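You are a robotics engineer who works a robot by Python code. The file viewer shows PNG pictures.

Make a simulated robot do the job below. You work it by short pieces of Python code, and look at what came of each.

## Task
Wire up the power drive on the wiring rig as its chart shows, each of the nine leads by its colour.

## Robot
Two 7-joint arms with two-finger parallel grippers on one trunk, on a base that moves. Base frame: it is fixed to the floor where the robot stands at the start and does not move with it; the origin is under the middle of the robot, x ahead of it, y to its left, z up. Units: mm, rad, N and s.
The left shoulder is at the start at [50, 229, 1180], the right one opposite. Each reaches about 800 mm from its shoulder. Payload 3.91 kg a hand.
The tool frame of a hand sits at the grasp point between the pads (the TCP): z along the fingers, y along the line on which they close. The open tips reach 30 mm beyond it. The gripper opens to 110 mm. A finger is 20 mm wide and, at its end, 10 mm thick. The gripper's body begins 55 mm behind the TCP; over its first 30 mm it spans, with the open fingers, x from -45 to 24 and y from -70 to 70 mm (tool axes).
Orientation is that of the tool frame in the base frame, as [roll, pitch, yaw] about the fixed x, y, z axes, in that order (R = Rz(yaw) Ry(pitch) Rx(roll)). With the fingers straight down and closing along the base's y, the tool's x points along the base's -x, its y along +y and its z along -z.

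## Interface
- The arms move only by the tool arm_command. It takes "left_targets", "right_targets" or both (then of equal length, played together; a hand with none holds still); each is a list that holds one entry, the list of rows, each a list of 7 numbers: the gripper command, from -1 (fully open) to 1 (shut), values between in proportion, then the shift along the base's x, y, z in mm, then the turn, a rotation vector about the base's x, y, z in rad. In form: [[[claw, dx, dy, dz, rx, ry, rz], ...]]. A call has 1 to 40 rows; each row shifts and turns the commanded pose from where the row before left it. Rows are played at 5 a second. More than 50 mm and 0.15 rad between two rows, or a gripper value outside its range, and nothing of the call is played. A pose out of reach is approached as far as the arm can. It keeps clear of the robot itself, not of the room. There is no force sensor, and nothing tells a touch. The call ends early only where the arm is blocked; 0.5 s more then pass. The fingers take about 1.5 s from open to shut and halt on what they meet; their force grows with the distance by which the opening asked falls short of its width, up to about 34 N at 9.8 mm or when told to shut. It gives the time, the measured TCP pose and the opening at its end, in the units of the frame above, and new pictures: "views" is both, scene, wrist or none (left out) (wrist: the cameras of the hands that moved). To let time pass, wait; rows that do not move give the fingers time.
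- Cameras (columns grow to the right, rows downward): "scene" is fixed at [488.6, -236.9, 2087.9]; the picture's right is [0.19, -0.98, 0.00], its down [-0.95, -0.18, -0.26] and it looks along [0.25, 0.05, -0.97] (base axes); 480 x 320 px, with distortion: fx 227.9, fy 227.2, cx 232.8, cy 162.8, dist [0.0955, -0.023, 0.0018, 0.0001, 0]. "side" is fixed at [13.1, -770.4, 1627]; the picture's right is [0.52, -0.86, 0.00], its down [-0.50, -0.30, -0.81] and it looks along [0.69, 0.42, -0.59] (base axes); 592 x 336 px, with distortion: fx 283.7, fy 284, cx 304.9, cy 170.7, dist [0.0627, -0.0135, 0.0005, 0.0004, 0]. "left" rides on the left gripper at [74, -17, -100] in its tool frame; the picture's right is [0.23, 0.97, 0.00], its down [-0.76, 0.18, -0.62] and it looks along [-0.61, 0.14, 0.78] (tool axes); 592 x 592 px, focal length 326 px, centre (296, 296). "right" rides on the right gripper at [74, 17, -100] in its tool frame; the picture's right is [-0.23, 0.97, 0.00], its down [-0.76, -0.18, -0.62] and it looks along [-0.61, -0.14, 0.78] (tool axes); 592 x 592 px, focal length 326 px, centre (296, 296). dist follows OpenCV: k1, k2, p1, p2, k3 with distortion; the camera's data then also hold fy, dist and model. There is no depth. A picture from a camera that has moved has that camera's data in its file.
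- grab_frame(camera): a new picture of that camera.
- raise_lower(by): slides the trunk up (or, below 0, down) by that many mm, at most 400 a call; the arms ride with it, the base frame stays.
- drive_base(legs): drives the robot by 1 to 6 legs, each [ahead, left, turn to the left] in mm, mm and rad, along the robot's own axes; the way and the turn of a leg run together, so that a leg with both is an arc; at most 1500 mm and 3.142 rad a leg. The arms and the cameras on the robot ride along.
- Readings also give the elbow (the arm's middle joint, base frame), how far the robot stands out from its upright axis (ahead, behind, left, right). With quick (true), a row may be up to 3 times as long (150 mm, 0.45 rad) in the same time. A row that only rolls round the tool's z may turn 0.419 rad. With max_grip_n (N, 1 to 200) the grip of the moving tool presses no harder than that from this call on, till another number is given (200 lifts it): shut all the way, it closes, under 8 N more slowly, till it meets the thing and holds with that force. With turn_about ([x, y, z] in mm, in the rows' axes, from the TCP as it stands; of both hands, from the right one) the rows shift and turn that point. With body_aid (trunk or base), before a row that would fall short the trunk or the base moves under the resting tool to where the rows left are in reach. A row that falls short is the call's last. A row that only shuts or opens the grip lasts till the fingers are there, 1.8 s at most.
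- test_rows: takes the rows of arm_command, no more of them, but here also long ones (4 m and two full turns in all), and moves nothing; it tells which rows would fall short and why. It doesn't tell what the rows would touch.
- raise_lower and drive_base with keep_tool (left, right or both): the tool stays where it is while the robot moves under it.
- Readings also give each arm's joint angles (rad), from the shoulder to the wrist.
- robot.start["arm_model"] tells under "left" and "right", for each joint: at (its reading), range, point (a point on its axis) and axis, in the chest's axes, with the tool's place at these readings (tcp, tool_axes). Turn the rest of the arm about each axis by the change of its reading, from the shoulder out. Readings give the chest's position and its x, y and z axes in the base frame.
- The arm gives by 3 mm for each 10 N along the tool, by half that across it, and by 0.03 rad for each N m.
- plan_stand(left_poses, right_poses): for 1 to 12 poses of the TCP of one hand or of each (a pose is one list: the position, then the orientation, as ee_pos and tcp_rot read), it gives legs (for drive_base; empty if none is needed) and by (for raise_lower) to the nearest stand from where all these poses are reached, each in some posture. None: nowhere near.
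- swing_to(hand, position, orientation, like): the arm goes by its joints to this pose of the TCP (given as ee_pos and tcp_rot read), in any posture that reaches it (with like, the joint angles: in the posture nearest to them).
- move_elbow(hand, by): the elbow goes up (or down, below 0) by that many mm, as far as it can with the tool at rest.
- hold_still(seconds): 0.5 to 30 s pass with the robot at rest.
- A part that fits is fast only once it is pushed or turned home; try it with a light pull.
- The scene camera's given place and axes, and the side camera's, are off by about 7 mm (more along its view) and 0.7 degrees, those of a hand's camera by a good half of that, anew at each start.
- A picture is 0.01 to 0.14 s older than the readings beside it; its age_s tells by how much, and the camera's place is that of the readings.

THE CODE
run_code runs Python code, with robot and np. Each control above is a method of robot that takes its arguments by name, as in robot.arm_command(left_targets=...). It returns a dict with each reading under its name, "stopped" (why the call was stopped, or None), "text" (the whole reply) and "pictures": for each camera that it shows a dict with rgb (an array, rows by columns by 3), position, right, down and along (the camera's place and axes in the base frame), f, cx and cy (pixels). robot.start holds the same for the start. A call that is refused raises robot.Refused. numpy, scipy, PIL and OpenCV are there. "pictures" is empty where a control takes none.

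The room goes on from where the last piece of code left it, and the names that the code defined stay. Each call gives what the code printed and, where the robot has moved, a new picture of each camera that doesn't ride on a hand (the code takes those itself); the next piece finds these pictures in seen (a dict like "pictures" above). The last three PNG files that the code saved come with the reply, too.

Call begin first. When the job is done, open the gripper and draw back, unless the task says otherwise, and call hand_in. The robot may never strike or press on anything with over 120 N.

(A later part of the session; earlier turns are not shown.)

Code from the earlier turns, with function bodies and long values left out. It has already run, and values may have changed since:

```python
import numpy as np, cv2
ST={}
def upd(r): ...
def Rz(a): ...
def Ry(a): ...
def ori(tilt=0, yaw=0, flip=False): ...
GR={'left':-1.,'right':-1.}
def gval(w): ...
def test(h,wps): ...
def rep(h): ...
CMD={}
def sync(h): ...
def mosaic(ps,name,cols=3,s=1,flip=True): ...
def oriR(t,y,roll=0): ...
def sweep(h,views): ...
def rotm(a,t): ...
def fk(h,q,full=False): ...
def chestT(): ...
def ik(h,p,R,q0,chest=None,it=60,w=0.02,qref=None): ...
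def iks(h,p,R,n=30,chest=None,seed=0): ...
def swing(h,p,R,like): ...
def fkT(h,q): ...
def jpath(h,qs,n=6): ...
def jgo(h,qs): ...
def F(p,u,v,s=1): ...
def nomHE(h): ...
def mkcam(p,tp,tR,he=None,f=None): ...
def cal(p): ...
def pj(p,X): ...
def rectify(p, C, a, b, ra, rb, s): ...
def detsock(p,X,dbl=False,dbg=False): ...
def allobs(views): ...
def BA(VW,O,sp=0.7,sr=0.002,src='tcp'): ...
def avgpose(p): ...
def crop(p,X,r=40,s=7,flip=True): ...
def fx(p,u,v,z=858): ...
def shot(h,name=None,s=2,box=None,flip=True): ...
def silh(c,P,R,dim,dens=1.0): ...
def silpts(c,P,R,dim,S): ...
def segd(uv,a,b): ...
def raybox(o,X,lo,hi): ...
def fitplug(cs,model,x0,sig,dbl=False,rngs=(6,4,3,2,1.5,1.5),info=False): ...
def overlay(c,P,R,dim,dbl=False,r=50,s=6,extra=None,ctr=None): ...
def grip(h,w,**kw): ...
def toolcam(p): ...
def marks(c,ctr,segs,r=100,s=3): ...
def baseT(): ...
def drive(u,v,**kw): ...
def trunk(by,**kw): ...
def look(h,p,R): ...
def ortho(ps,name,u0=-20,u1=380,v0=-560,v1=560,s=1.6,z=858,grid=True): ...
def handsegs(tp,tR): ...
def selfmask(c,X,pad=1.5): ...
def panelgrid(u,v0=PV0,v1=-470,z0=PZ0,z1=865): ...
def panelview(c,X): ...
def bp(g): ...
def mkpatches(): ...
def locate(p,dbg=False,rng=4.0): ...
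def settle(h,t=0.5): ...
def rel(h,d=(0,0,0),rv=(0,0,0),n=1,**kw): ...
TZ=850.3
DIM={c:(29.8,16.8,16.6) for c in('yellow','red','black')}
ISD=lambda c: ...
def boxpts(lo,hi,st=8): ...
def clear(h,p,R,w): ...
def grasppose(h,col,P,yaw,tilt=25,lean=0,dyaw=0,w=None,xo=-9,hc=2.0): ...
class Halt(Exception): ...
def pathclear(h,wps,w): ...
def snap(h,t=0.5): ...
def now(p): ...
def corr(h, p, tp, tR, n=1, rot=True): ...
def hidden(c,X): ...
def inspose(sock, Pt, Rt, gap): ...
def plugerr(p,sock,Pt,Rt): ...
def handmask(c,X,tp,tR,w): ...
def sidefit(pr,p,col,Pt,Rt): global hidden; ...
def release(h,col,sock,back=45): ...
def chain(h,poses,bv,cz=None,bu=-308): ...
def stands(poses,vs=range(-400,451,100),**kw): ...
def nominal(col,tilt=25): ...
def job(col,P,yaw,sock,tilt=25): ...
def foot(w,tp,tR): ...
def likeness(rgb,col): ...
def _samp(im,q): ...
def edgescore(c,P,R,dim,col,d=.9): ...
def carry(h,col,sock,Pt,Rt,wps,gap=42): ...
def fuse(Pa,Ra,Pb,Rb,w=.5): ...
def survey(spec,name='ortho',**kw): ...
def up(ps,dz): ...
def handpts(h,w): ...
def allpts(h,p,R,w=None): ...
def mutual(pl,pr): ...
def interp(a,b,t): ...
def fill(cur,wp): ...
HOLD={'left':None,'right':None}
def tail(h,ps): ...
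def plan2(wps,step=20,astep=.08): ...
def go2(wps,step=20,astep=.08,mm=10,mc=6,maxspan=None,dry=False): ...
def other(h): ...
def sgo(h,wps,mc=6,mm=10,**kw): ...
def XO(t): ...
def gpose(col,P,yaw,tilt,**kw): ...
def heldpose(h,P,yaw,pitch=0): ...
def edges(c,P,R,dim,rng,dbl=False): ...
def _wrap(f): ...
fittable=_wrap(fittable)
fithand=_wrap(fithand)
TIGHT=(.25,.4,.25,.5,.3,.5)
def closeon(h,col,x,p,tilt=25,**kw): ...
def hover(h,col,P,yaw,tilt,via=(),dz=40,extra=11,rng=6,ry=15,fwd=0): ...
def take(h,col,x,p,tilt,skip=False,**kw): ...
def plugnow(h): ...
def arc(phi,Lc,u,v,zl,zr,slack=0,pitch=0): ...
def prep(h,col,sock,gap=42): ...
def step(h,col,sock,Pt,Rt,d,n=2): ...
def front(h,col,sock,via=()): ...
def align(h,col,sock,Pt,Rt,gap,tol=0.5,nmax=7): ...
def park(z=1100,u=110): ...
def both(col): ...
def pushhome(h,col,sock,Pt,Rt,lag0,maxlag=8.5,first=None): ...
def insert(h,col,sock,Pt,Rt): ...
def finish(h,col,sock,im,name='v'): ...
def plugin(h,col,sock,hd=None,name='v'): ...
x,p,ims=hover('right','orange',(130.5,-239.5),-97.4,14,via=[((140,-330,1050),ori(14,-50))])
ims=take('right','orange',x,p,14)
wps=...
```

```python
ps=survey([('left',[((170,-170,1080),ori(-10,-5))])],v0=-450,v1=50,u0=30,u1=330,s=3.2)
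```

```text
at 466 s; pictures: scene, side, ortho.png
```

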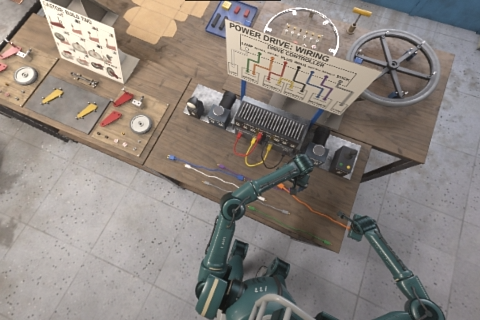

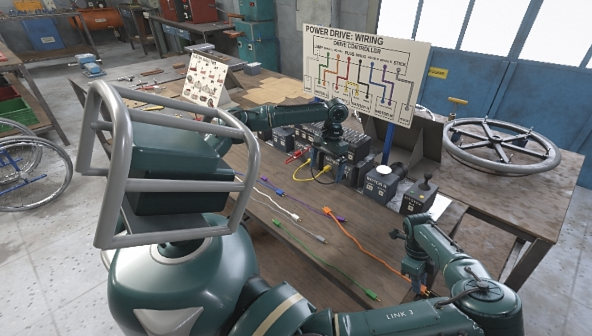

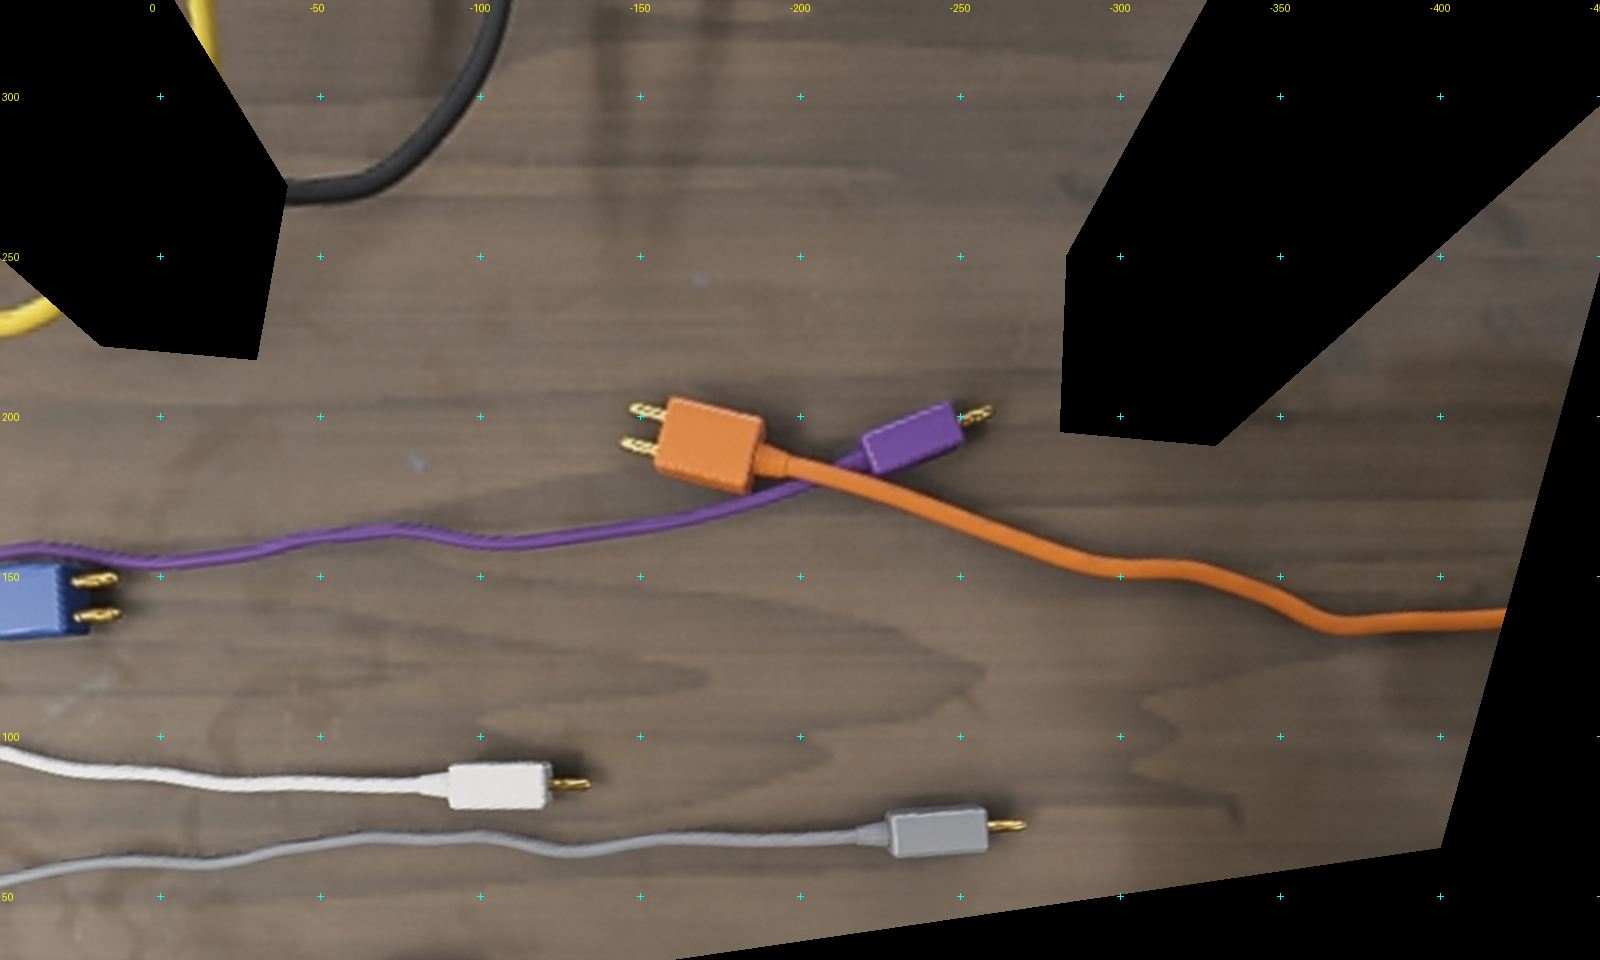

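```python
x,p,ims=hover('left','orange',(191,-171),77,25,via=[((170,-190,1050),ori(20,50))],extra=3,fwd=10); rep('left')
gp,gR=gpose('orange',x,x[3],25); fw=Rz(np.radians(x[3]))@[1,0,0]
ims.append(marks(p['cam'],x[:3],foot(25,gp+32*fw,gR),r=100,s=3)); mosaic(ims,'v',cols=4,s=.75)
```

```text
orange [ 190.07 -172.01  859.08   75.15    4.74   -2.09] {'n': 91, 'inl': 88, 'med': 0.12, 'sc': 0.75, 'dz': np.float64(0.1)}
left T [ 190.72 -176.37  924.  ] z [ 0.09  0.41 -0.91] y [-0.97  0.22  0.  ] w 24.8 q [ 1.83 -0.01 -2.19  1.05  1.79 -1.48  2.29] elb [ -25.  -51. 1196.]
at 471 s; pictures: scene, side, v.png
```

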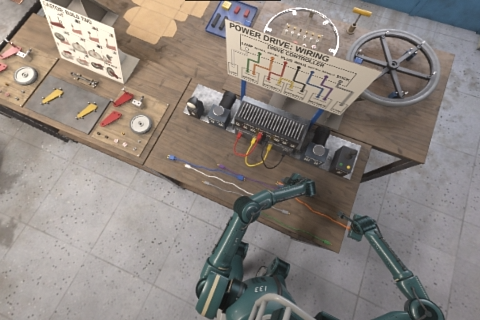

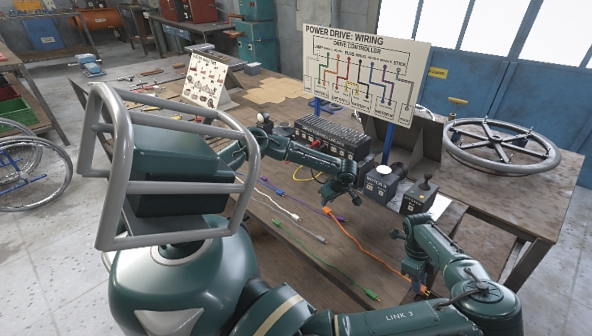

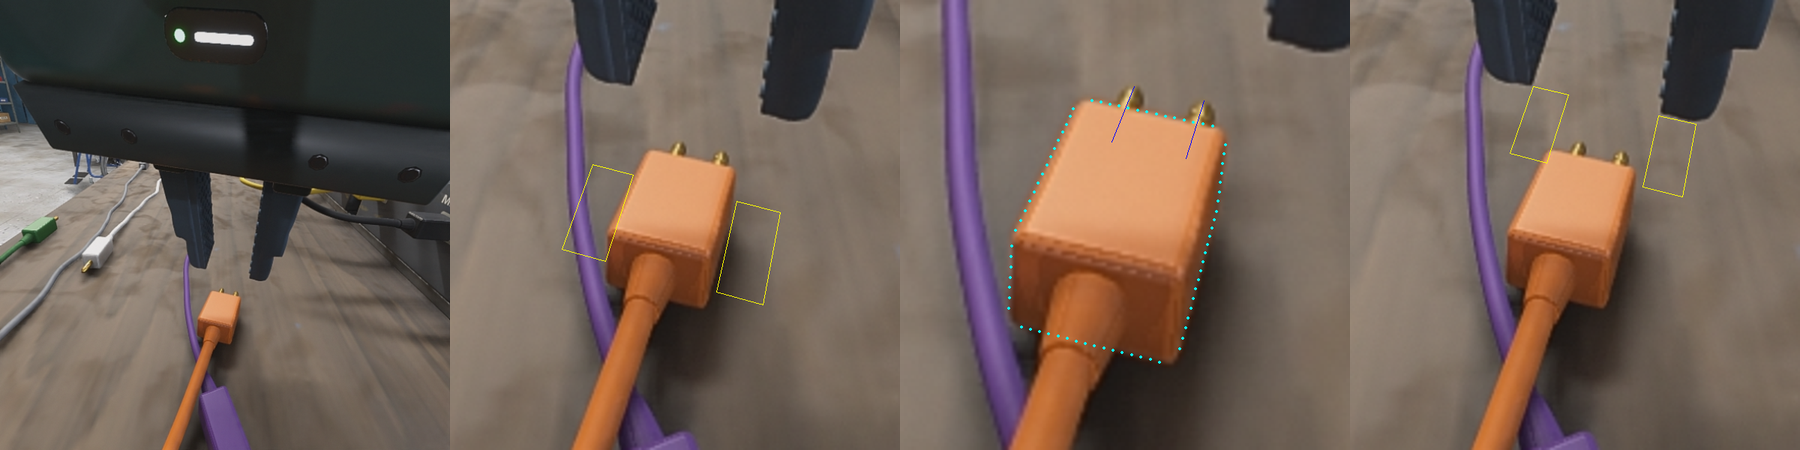

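```python
h='left'; grip(h,28)
corr(h,p,gp+31*fw+[0,0,25],gR,n=2); p=snap(h); corr(h,p,gp+31*fw+[0,0,3],gR,n=4); p=snap(h); corr(h,p,gp+31*fw+[0,0,-.5],gR,n=2)
grip(h,58); p=snap(h); print(now(p)[0]-gp-31*fw)
GR[h]=gval(40); corr(h,p,gp+[0,0,-.3],gR,n=7); grip(h,33); p=snap(h); print(now(p)[0]-gp)
x,inf,ims=fittable([p],'orange',x[:3],x[3],roll=x[5]); print(x,inf)
mosaic([p['rgb'],ims[0]],'v',cols=2,s=1.2)
```

```text
[-1.02 -0.74 -1.55]
[-1.22  0.09 -0.23]
[ 183.49 -171.82  858.57   76.21    5.2    -0.  ] {'n': 85, 'inl': 82, 'med': 0.16, 'sc': 0.73, 'dz': np.float64(-0.2)}
at 480 s; pictures: scene, side, v.png
```

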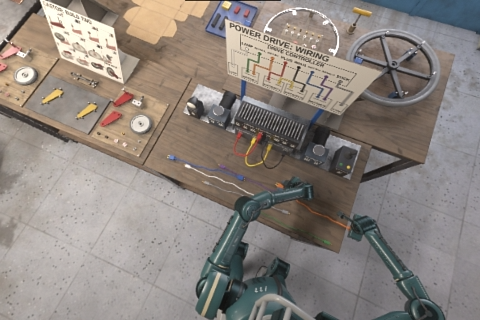

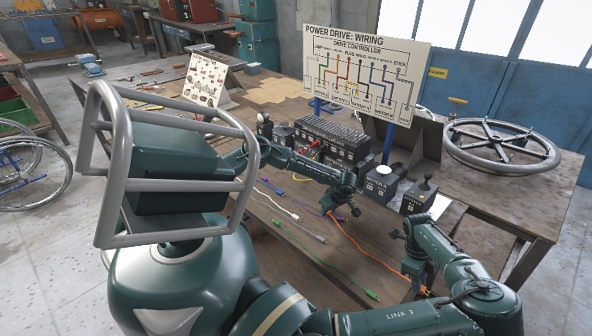

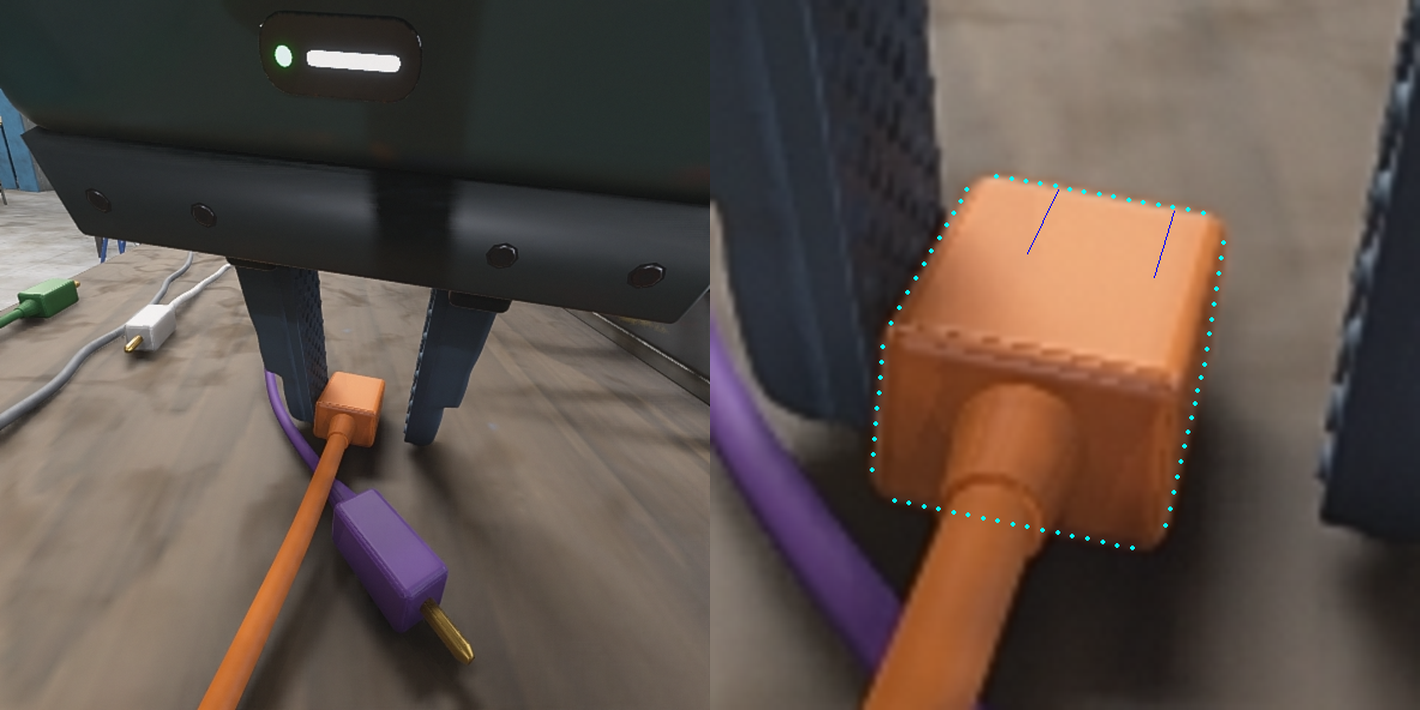

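```python
def closehere(h,col,x,p):
    tp,tR=now(p); Pt=tR.T@(x[:3]-tp); Pt[1]=0; pit=x[4] if abs(x[4])>2 else x[4]*.6
    Rp=tR.T@Rz(np.radians(x[3]))@Ry(np.radians(pit)); Rt=ori(np.degrees(np.arctan2(Rp[2,0],-Rp[0,0])),0).T
    w=grip(h,0,max_grip_n=200); p2=snap(h)
    Pt2,Rt2,x2,inf2,im2=fithand(p2,col,Pt,Rt,sig=TIGHT); print('width',w,'hand',Pt2,'tilt',np.degrees(np.arctan2(Rt2[2,0],-Rt2[0,0])).round(1),x2,inf2['inl'],inf2['n'])
    print('loose',fithand(p2,col,Pt,Rt)[2])
    HOLD[h]=(Pt2,Rt2); return im2
im=closehere('left','orange',x,p); mosaic([im],'v',cols=1)
print(plugnow('left'),plugnow('right'),np.linalg.norm(tail('left',CMD['left'])-tail('right',CMD['right'])))
```

```text
width 20.6 hand [ 0.3   0.33 27.33] tilt 30.0 [-0.13  0.33 -0.04 -0.13 -0.03 -0.16] 55 56
loose [-1.11  0.13  0.52 -0.09  0.31 -0.25]
(array([ 189.38, -171.18,  859.08]), np.float64(75.00396510374082)) (array([ 125., -565.,  866.]), np.float64(-91.0)) 349.56158559929247
at 481 s; pictures: scene, side, v.png
```

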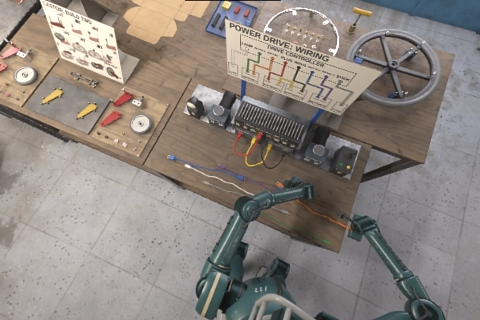

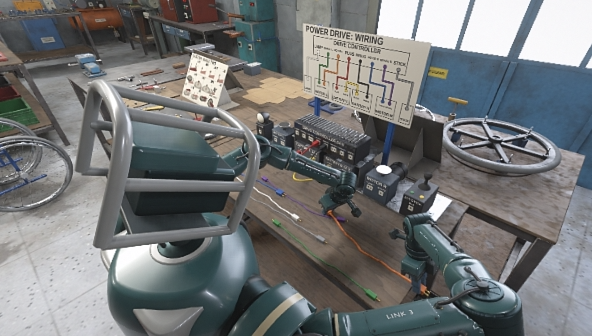

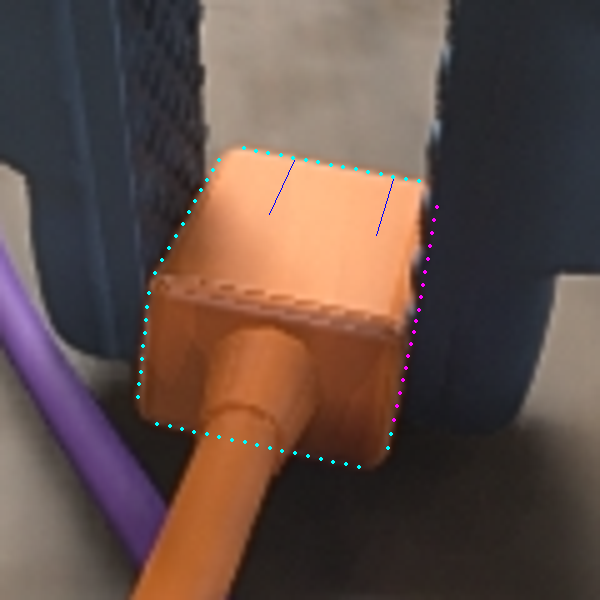

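```python
Lc=351; (Pl,yl),(Pr,yr)=plugnow('left'),plugnow('right'); vc=(Pl[1]+Pr[1])/2
wps=[(up(CMD['left'],60),(CMD['right'][0]+[0,3,55],None)),arc(15,Lc,135,vc+20,980,990,5,4),arc(45,Lc,125,vc+60,1010,1030,5,4),arc(90,Lc,115,-270,1040,1060,15)]
go2(wps,astep=.09,maxspan=353); mosaic(both('orange'),'v',cols=4,s=.75)
drive(-307,165); print(plugnow('left'),plugnow('right'))
```

```text
{'mutual': 88.8, 'rig': (92.8, 'rail', 'table', 'left'), 'low': 22.2, 'span': 348.6, 'n': 22}
left [-0.05  0.04  0.02  0.01 -0.03  0.2 ] 54 56 20.6
right [ 0.08  0.02  0.06 -0.02 -0.04 -0.33] 55 60 20.6
base (array([-308.21,  170.67]), 0.024999999999999994) 491.1
(array([ 204.79,  269.42, 1039.66]), np.float64(0.367925631551458)) (array([ 206.09,   64.32, 1059.32]), np.float64(0.44876605570979816))
at 491 s; pictures: scene, side, v.png
```

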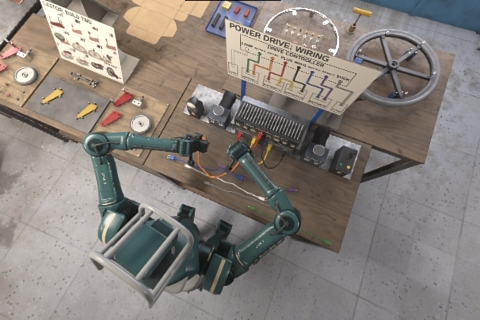

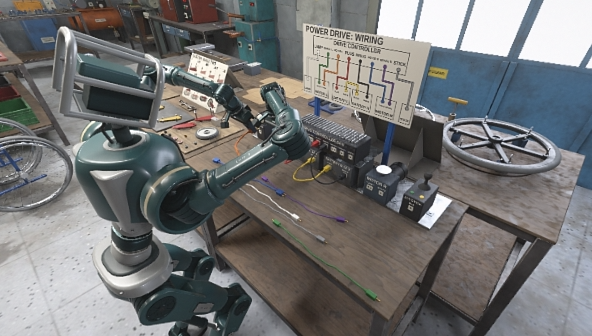

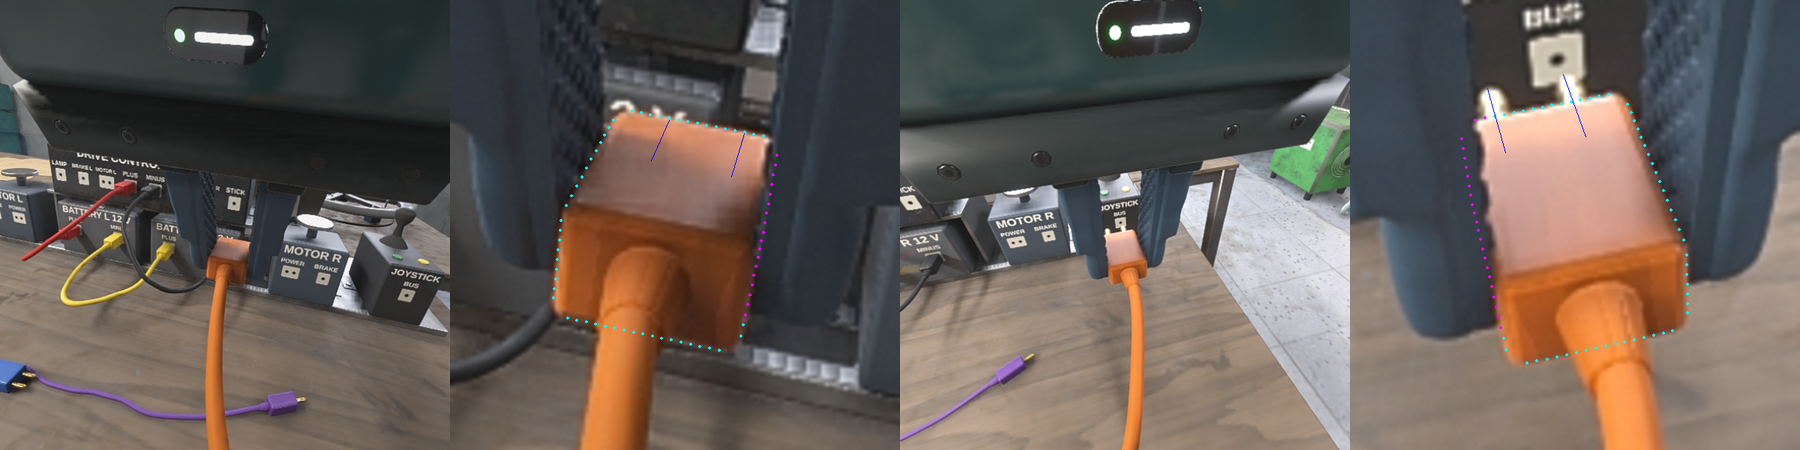

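```python
wps=[(heldpose('left',(265,262,965),0),heldpose('right',(290,76,1050),0)),(inspose('mLp',*HOLD['left'],42),heldpose('right',(300,76,1035),0))]
go2(wps,maxspan=260); rep('left'); rep('right')
hd,p,ims=prep('left','orange','mLp'); mosaic(ims,'v',cols=2,s=1.3)
print(mutual(inspose('mLp',*HOLD['left'],0),CMD['right']),clear('left',*inspose('mLp',*HOLD['left'],0),21))
```

```text
{'mutual': 76.5, 'rig': (46.7, 'fing', 'mL', 'left'), 'low': 54.1, 'span': 220.9, 'n': 9}
left T [290.63 257.64 937.4 ] z [ 0.5   0.   -0.87] y [0. 1. 0.] w 20.6 q [ 1.84  0.31 -2.06  1.45  1.36 -0.99  1.24] elb [  25.  483. 1198.]
right T [ 290.86   75.18 1060.9 ] z [ 0.24 -0.   -0.97] y [0. 1. 0.] w 20.6 q [ 1.94  0.33 -1.83  1.18  1.77 -1.43  0.84] elb [  28. -134. 1231.]
hand [ 0.   -0.03 -0.03  0.03  0.05  0.02] 52 56 {'gap': 42.56, 'tip': array([-1.04,  0.35]), 'front': array([-0.99,  0.38]), 'rpy': array([-0. ,  0.2, -0.2])} 45 20.6
69.1 ([(4.7, 'fing', 'mL'), (22.3, 'fing', 'mLd')], 54.1)
at 494 s; pictures: scene, side, v.png
```

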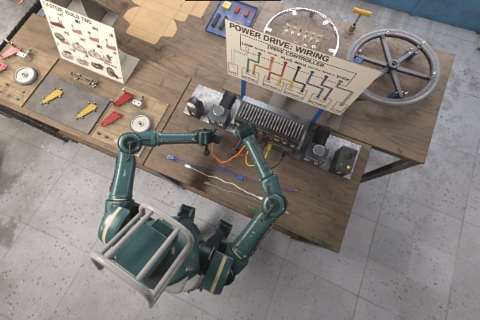

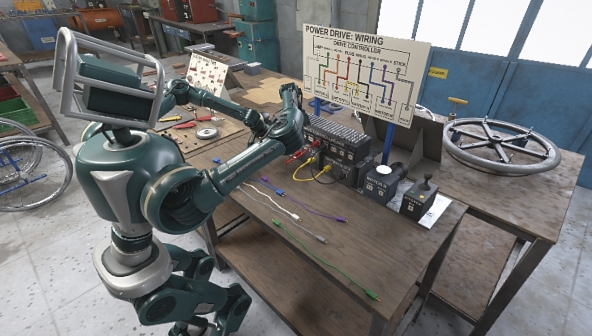

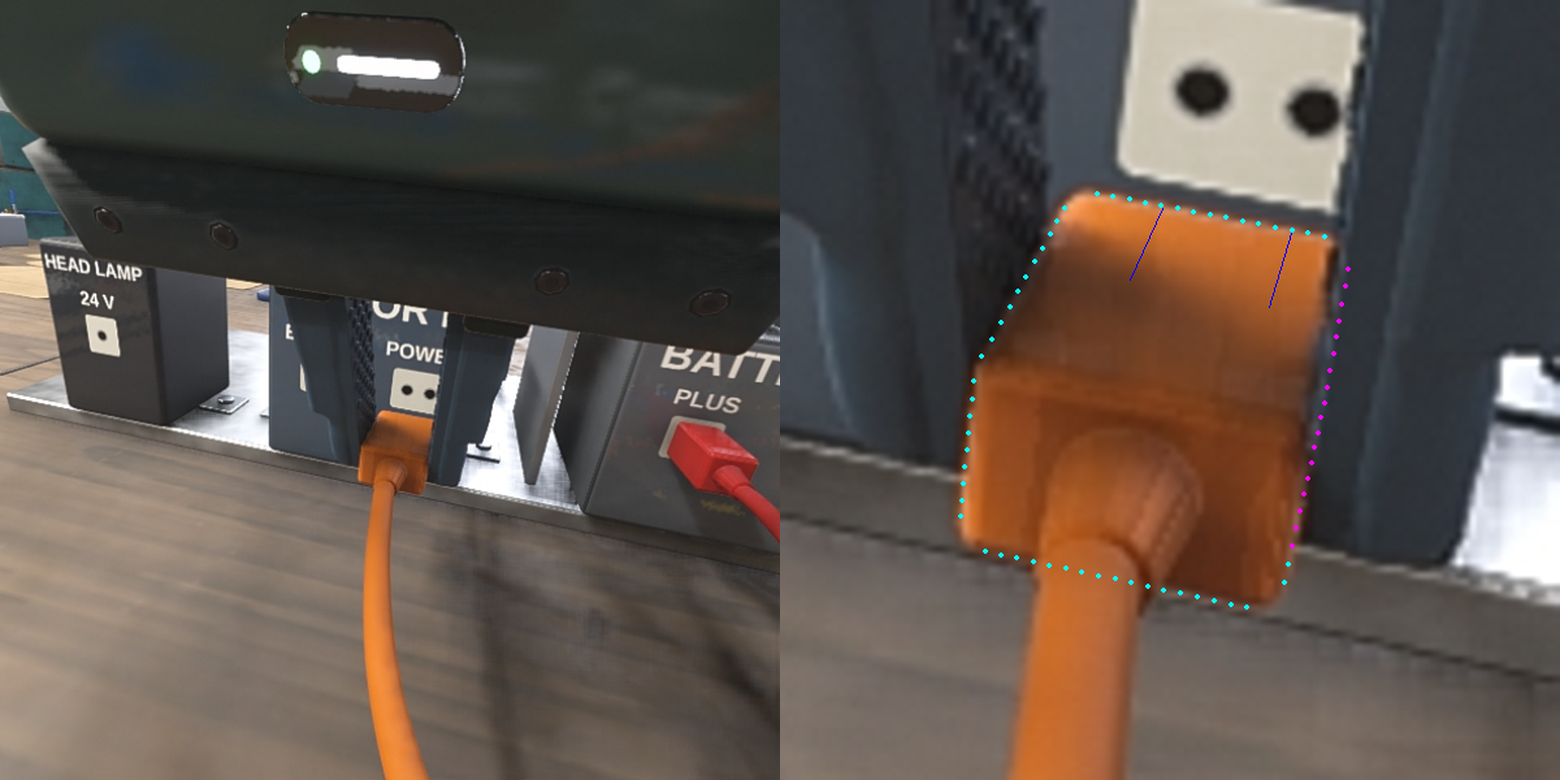

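```python
plugin('left','orange','mLp',hd,'v0')
cp,cR=CMD['left']; sgo('left',[(cp+[-30,50,50],None),((200,420,1080),ori(15,0))])
hd=front('right','orange','cML')
```

```text
gap 42.54 [-0.98  0.42] [-0.   0.2 -0.2] 44
   gap 17.12 [-0.22 -0.05] [-0.   0.2 -0.2] 54
  6.5 gap  10.59 tip [-0.2   0.09] rpy [-0.   0.1 -0.2] slip [-0.19  0.06  0.04] lag [-0.3 -0.9  0.6] n 58
  4.0 gap   8.23 tip [0.09 0.07] rpy [-0.   0.2 -0.3] slip [-0.2   0.05  0.02] lag [-1.9 -0.6  0.7] n 56
  4.0 gap   5.06 tip [0.09 0.09] rpy [-0.1  0.5 -0.2] slip [-0.23  0.06 -0.  ] lag [-2.6 -0.7  0.9] n 54
  2.0 gap   4.40 tip [0.09 0.08] rpy [-0.1  0.5 -0.2] slip [-0.21  0.04 -0.04] lag [-3.9 -0.6  0.9] n 53
  2.0 gap   3.53 tip [-0.02  0.07] rpy [ 0.   0.7 -0.1] slip [-0.25  0.06 -0.04] lag [-5.  -0.8  1. ] n 54
  2.0 gap  -0.14 tip [-0.15  0.03] rpy [-0.1  0.7 -0.2] slip [-0.29  0.08 -0.16] lag [-3.3 -0.9  1. ] n 50
  2.0 gap  -0.30 tip [-0.15  0.  ] rpy [ 0.   0.8 -0.2] slip [-0.19 -0.   -0.16] lag [-5.1 -0.9  1.1] n 50
 -6.3 gap  -0.33 tip [-0.13  0.13] rpy [-0.2 -0.2 -0.3] slip [-0.28  0.05 -0.12] lag [ 0.8 -0.8  0.4] n 50
pull: moved -0.03 at -1.1
  1.4 gap  -0.33 tip [-0.14  0.1 ] rpy [-0.1 -0.2 -0.2] slip [-0.22  0.02 -0.21] lag [-0.6 -0.8  0.4] n 49
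seated [-0.01  0.01  0.03  0.09 -0.3   0.33] 66 85
after [ 0.13  0.16 -0.    0.02  0.62  0.58] 63 71
  off by [-0.97 -4.12  1.6 ]
right T [ 303.23   67.75 1036.9 ] z [ 0.24 -0.   -0.97] y [0. 1. 0.] w 20.6 q [ 1.89  0.32 -1.83  1.14  1.74 -1.39  0.82] elb [  35. -134. 1216.]
hand [-0.01  0.19 -0.   -0.17 -0.03  0.07] 55 59 {'gap': 34.88, 'tip': array([-1.44,  1.03]), 'front': array([-1.44,  1.  ]), 'rpy': array([-0.1, -0.2,  0. ])} 144 20.6
at 513 s; pictures: scene, side, v0.png, v.png
```

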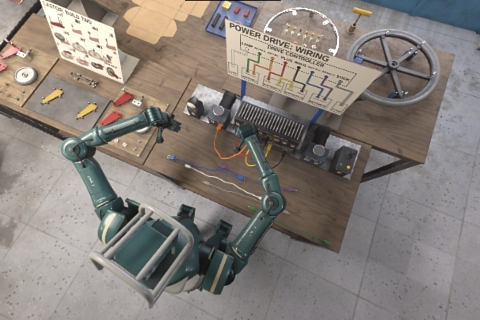

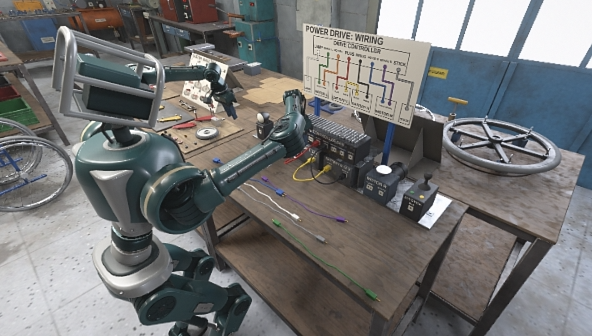

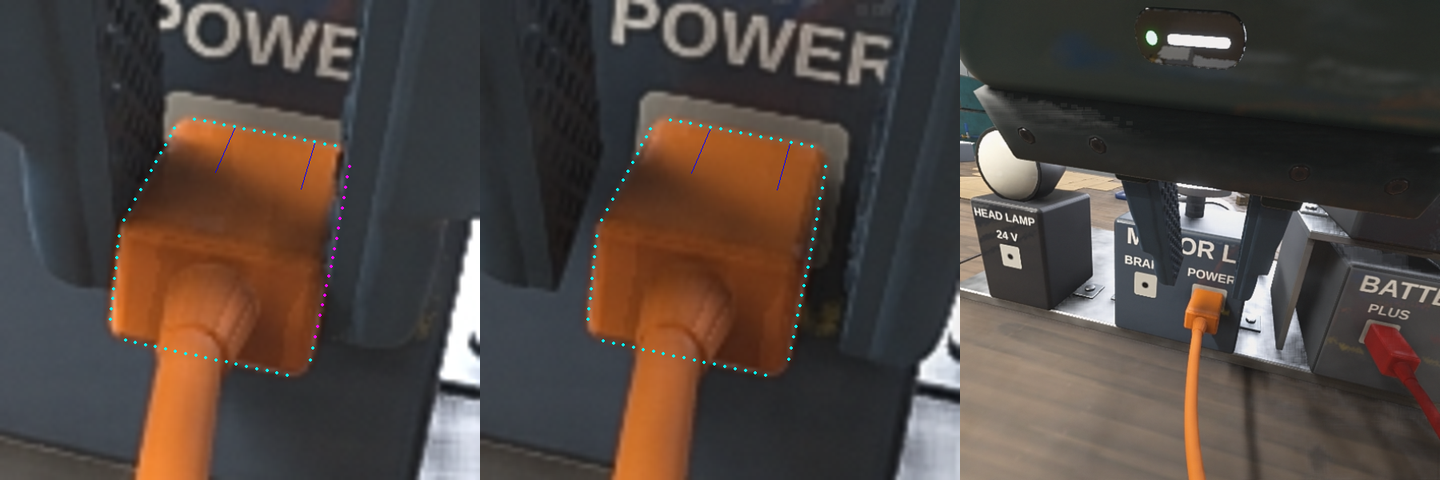

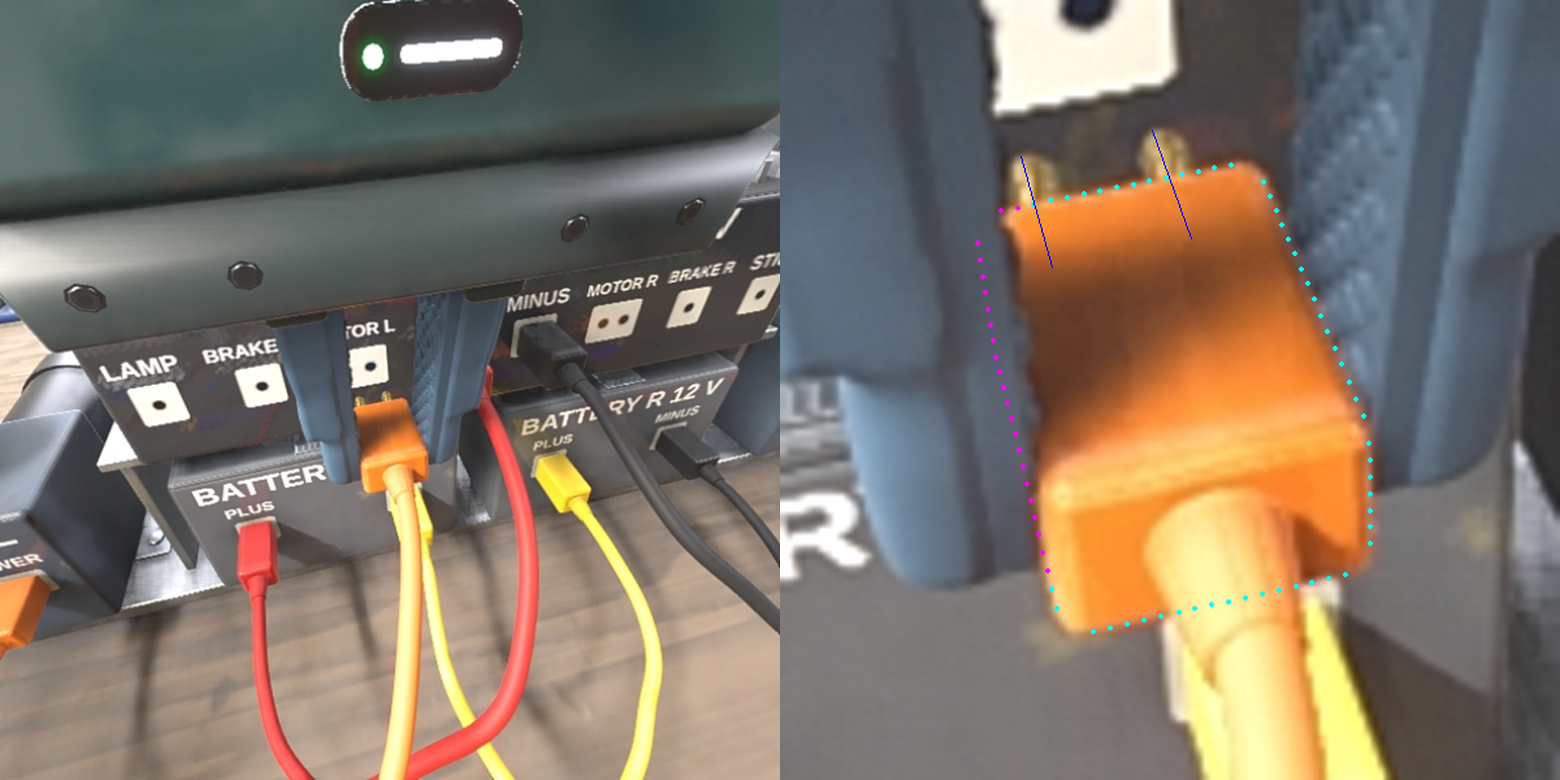

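```python
plugin('right','orange','cML',HOLD['right'],'v0')
cp,cR=CMD['right']; sgo('right',[(cp+[-40,0,30],None)])
ps=survey([('right',[((150,-60,1140),ori(-10,10)),((120,-230,1100),ori(-15,10))]),('left',[((150,330,1130),ori(-10,-10)),((90,400,1100),ori(-15,-10))])])
```

```text
gap 34.9 [-1.72  0.89] [ 0.1 -0.1 -0. ] 144
   gap 17.59 [ 0.42 -0.04] [ 0.1 -0.2 -0. ] 220
  6.5 gap  11.23 tip [ 0.93 -0.65] rpy [ 0.  -0.1 -0.1] slip [ 0.11 -0.23  0.22] lag [-0.4 -0.7  0.2] n 230
  4.0 gap   8.73 tip [ 0.25 -0.12] rpy [ 0.1 -0.1 -0. ] slip [ 0.13 -0.23  0.2 ] lag [-1.9 -1.5  0.7] n 249
  4.0 gap   5.51 tip [ 0.23 -0.1 ] rpy [ 0.   0.1 -0.1] slip [ 0.12 -0.2   0.21] lag [-2.6 -1.4  0.8] n 265
  2.0 gap   4.85 tip [ 0.24 -0.1 ] rpy [-0.   0.4 -0.1] slip [ 0.14 -0.25  0.26] lag [-3.8 -1.4  1.1] n 271
  2.0 gap   4.12 tip [ 0.24 -0.11] rpy [-0.1  0.7 -0.2] slip [ 0.06 -0.17  0.18] lag [-4.9 -1.3  1.2] n 268
  2.0 gap   0.49 tip [ 0.2  -0.15] rpy [-0.1  0.5 -0.2] slip [ 0.18 -0.23  0.21] lag [-3.4 -1.3  1. ] n 262
  2.0 gap  -0.33 tip [ 0.2  -0.17] rpy [-0.1  0.5 -0.2] slip [ 0.19 -0.24  0.22] lag [-4.5 -1.4  1. ] n 261
  2.0 gap  -0.38 tip [ 0.21 -0.2 ] rpy [-0.1  0.8 -0. ] slip [ 0.14 -0.2   0.23] lag [-6.4 -1.4  1.2] n 258
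 -7.6 gap  -0.41 tip [ 0.2  -0.07] rpy [ 0.1 -0.4 -0.1] slip [ 0.19 -0.25  0.21] lag [ 0.7 -1.5  0.6] n 266
pull: moved -0.03 at -1.0
  1.3 gap  -0.42 tip [ 0.2 -0.1] rpy [ 0.1 -0.2 -0.1] slip [ 0.18 -0.24  0.22] lag [-0.5 -1.5  0.7] n 264
seated [ 0.2   0.39 -0.07  0.19  0.75 -0.18] 82 95
after [-0.06  0.5  -0.    2.73  0.42  0.25] 74 80
at 541 s; pictures: scene, side, v0.png, ortho.png
```

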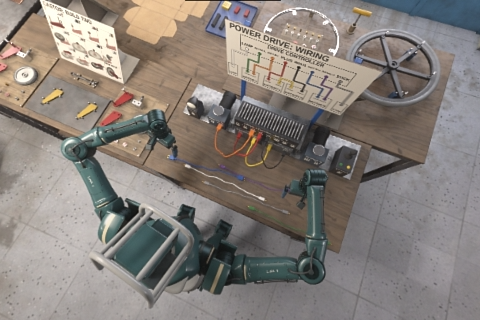

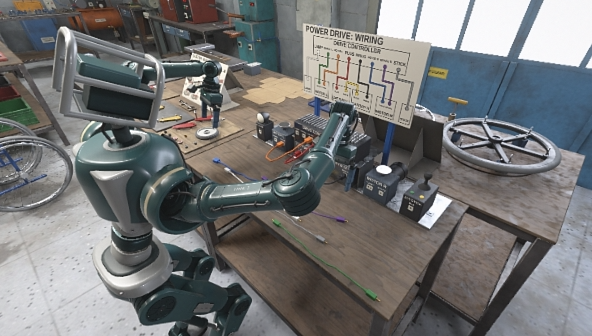

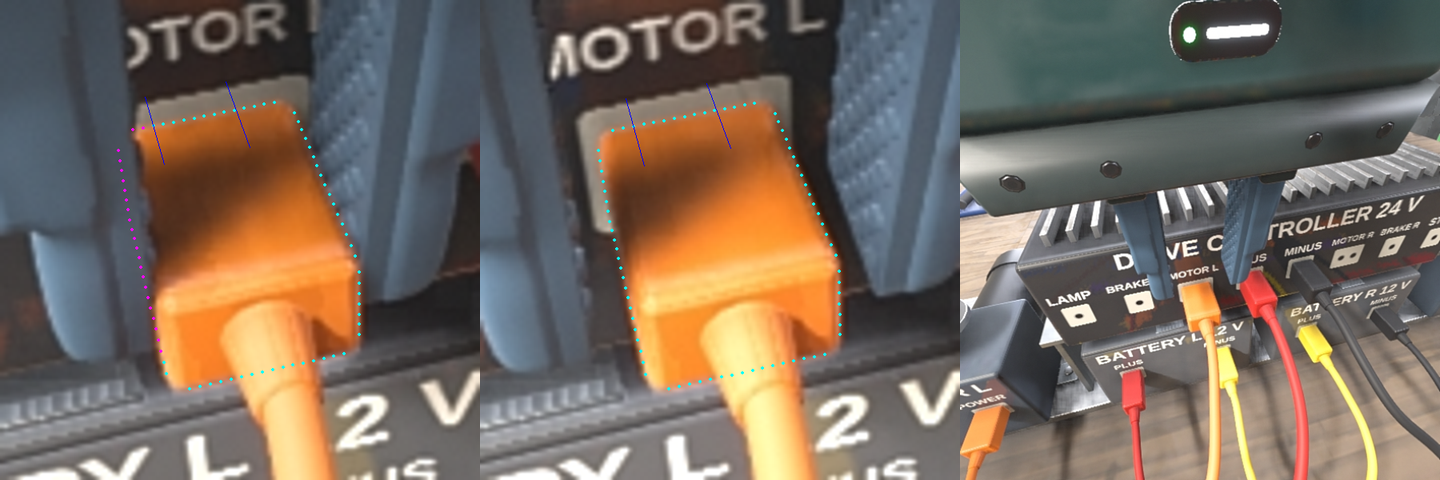

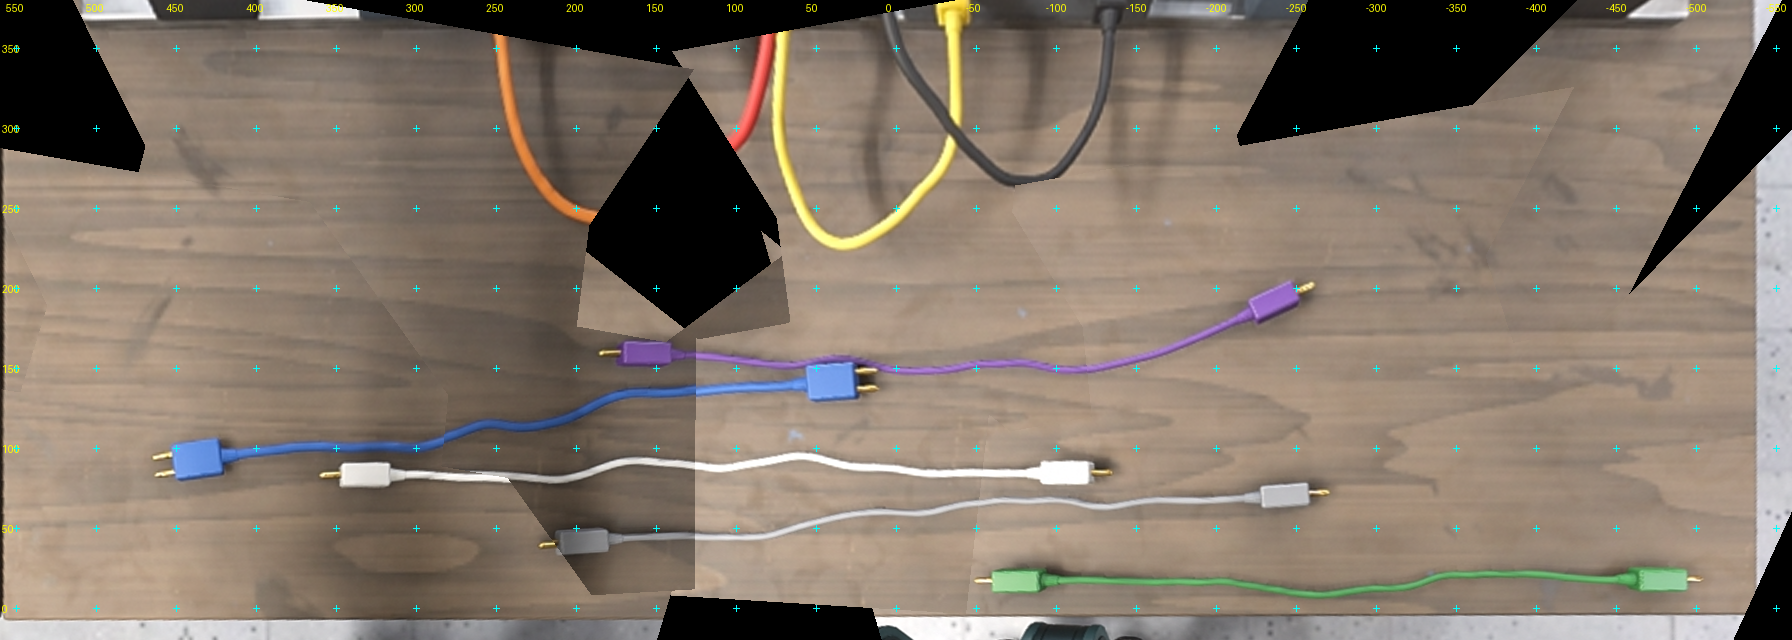

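```python
def drive(u,v,**kw):
    b,a=baseT(); d=Rz(a).T@np.array([u-b[0],v-b[1],0])
    legs=[[float(d[0]),float(d[1]),0.0]]
    if abs(a)>.015:
        d=np.array([u-b[0],v-b[1],0]); legs=[[0,0,float(-a)],[float(d[0]),float(d[1]),0.0]]
    r=upd(robot.drive_base(legs=legs,**kw)); sync('left');sync('right'); print('base',baseT(),ST['time_s'])
park(); drive(-335,-170)
x,p,ims=hover('right','purple',(192,-237),-66,14,via=[((170,-300,1050),ori(14,-40))]); mosaic(ims,'v'); rep('right')
```

```text
{'mutual': 437.9, 'rig': (207.6, 'box', 'ctl', 'right'), 'low': 218.0, 'span': 0.0, 'n': 5}
base (array([-334.21, -169.61]), -0.0050000000000000044) 546.6
purple [ 191.07 -236.38  857.18  -65.31    0.53   -0.43] {'n': 75, 'inl': 71, 'med': 0.1, 'sc': 0.85, 'dz': np.float64(-0.2)}
right T [ 188.63 -229.13  925.  ] z [ 0.1  -0.22 -0.97] y [ 0.91  0.41 -0.  ] w 24.6 q [ 1.87  0.12 -2.1   1.33  1.81 -1.34  2.25] elb [  12. -422. 1215.]
at 552 s; pictures: scene, side, v.png
```

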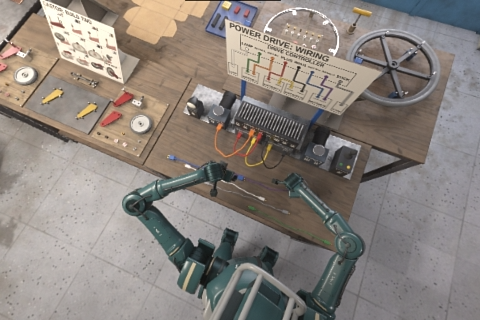

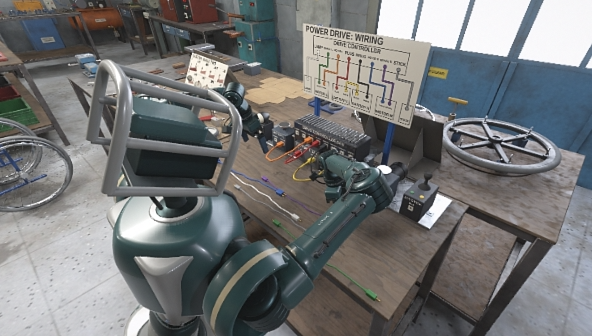

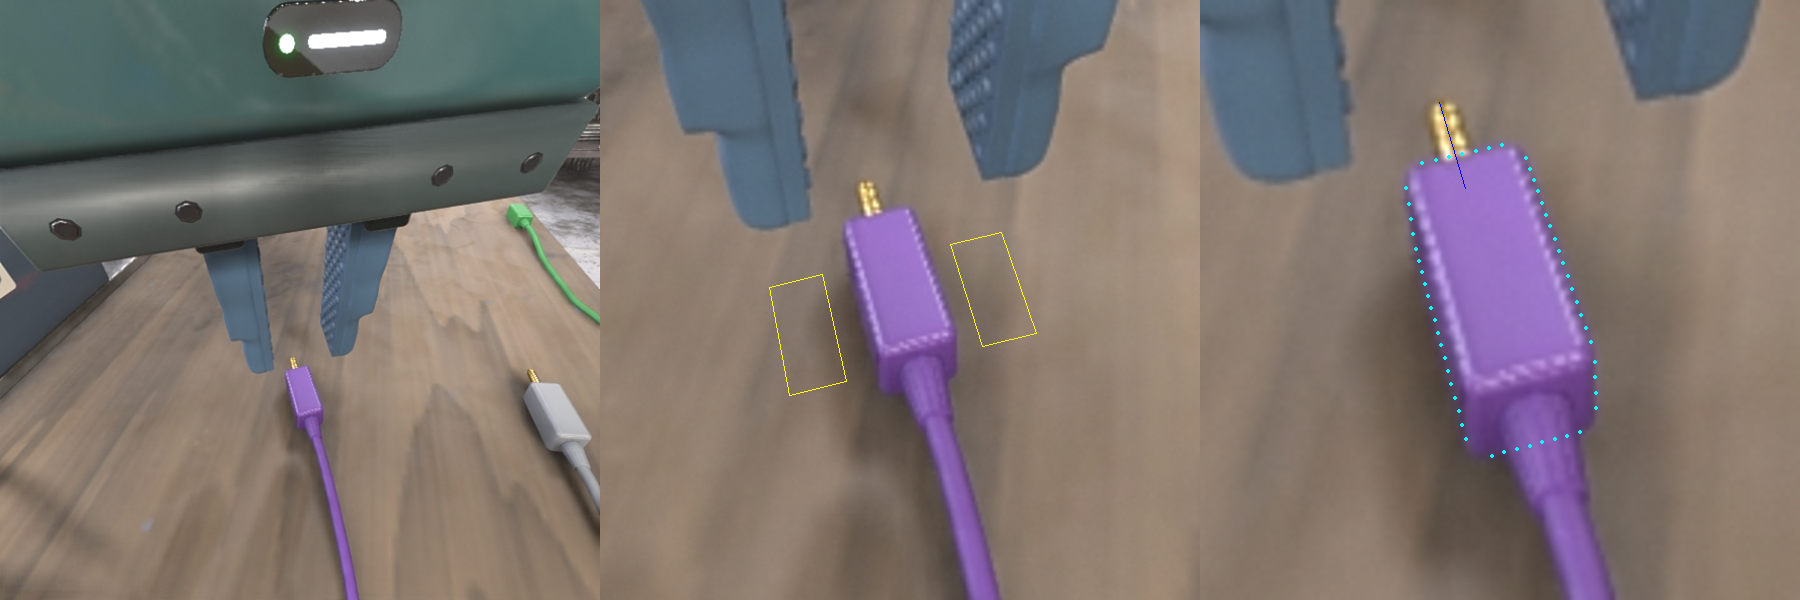

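```python
ims=take('right','purple',x,p,14)
def setdown(h,col,P,yaw):
    gp,gR=heldpose(h,(P[0],P[1],TZ+DIM[col][2]/2+.8),yaw); p=snap(h); corr(h,p,gp,gR,n=3)
    grip(h,DIM[col][1]+11); HOLD[h]=None; cp,cR=CMD[h]; sgo(h,[(cp+[0,0,50],None)],step=15)
sgo('right',[heldpose('right',(193,-241,862),-66),heldpose('right',(232,-325,863),-72),heldpose('right',(195,-425,863),-90),heldpose('right',(150,-500,863),-97)],step=14)
setdown('right','purple',(150,-500),-97)
sgo('right',[((130,-420,1050),ori(10,-30))])
ps=survey([('right',[((130,-380,1100),ori(-15,10))]),('left',[((120,20,1120),ori(-15,-10))])])
```

```text
table [ 190.24 -235.97  857.02  -65.6     0.23   -0.28] {'n': 82, 'inl': 80, 'med': 0.12, 'sc': 0.81, 'dz': np.float64(-0.3)}
at [ 0.56 -0.06 -0.77] [ 190.39 -235.35  857.23  -65.7     1.14   -1.06] 82 83
width 12.7 hand [-1.42  0.43 26.92] tilt 14.8 [ 0.14  0.43  0.06 -0.25  0.01 -0.08] 39 47
at 574 s; pictures: scene, side, ortho.png
```

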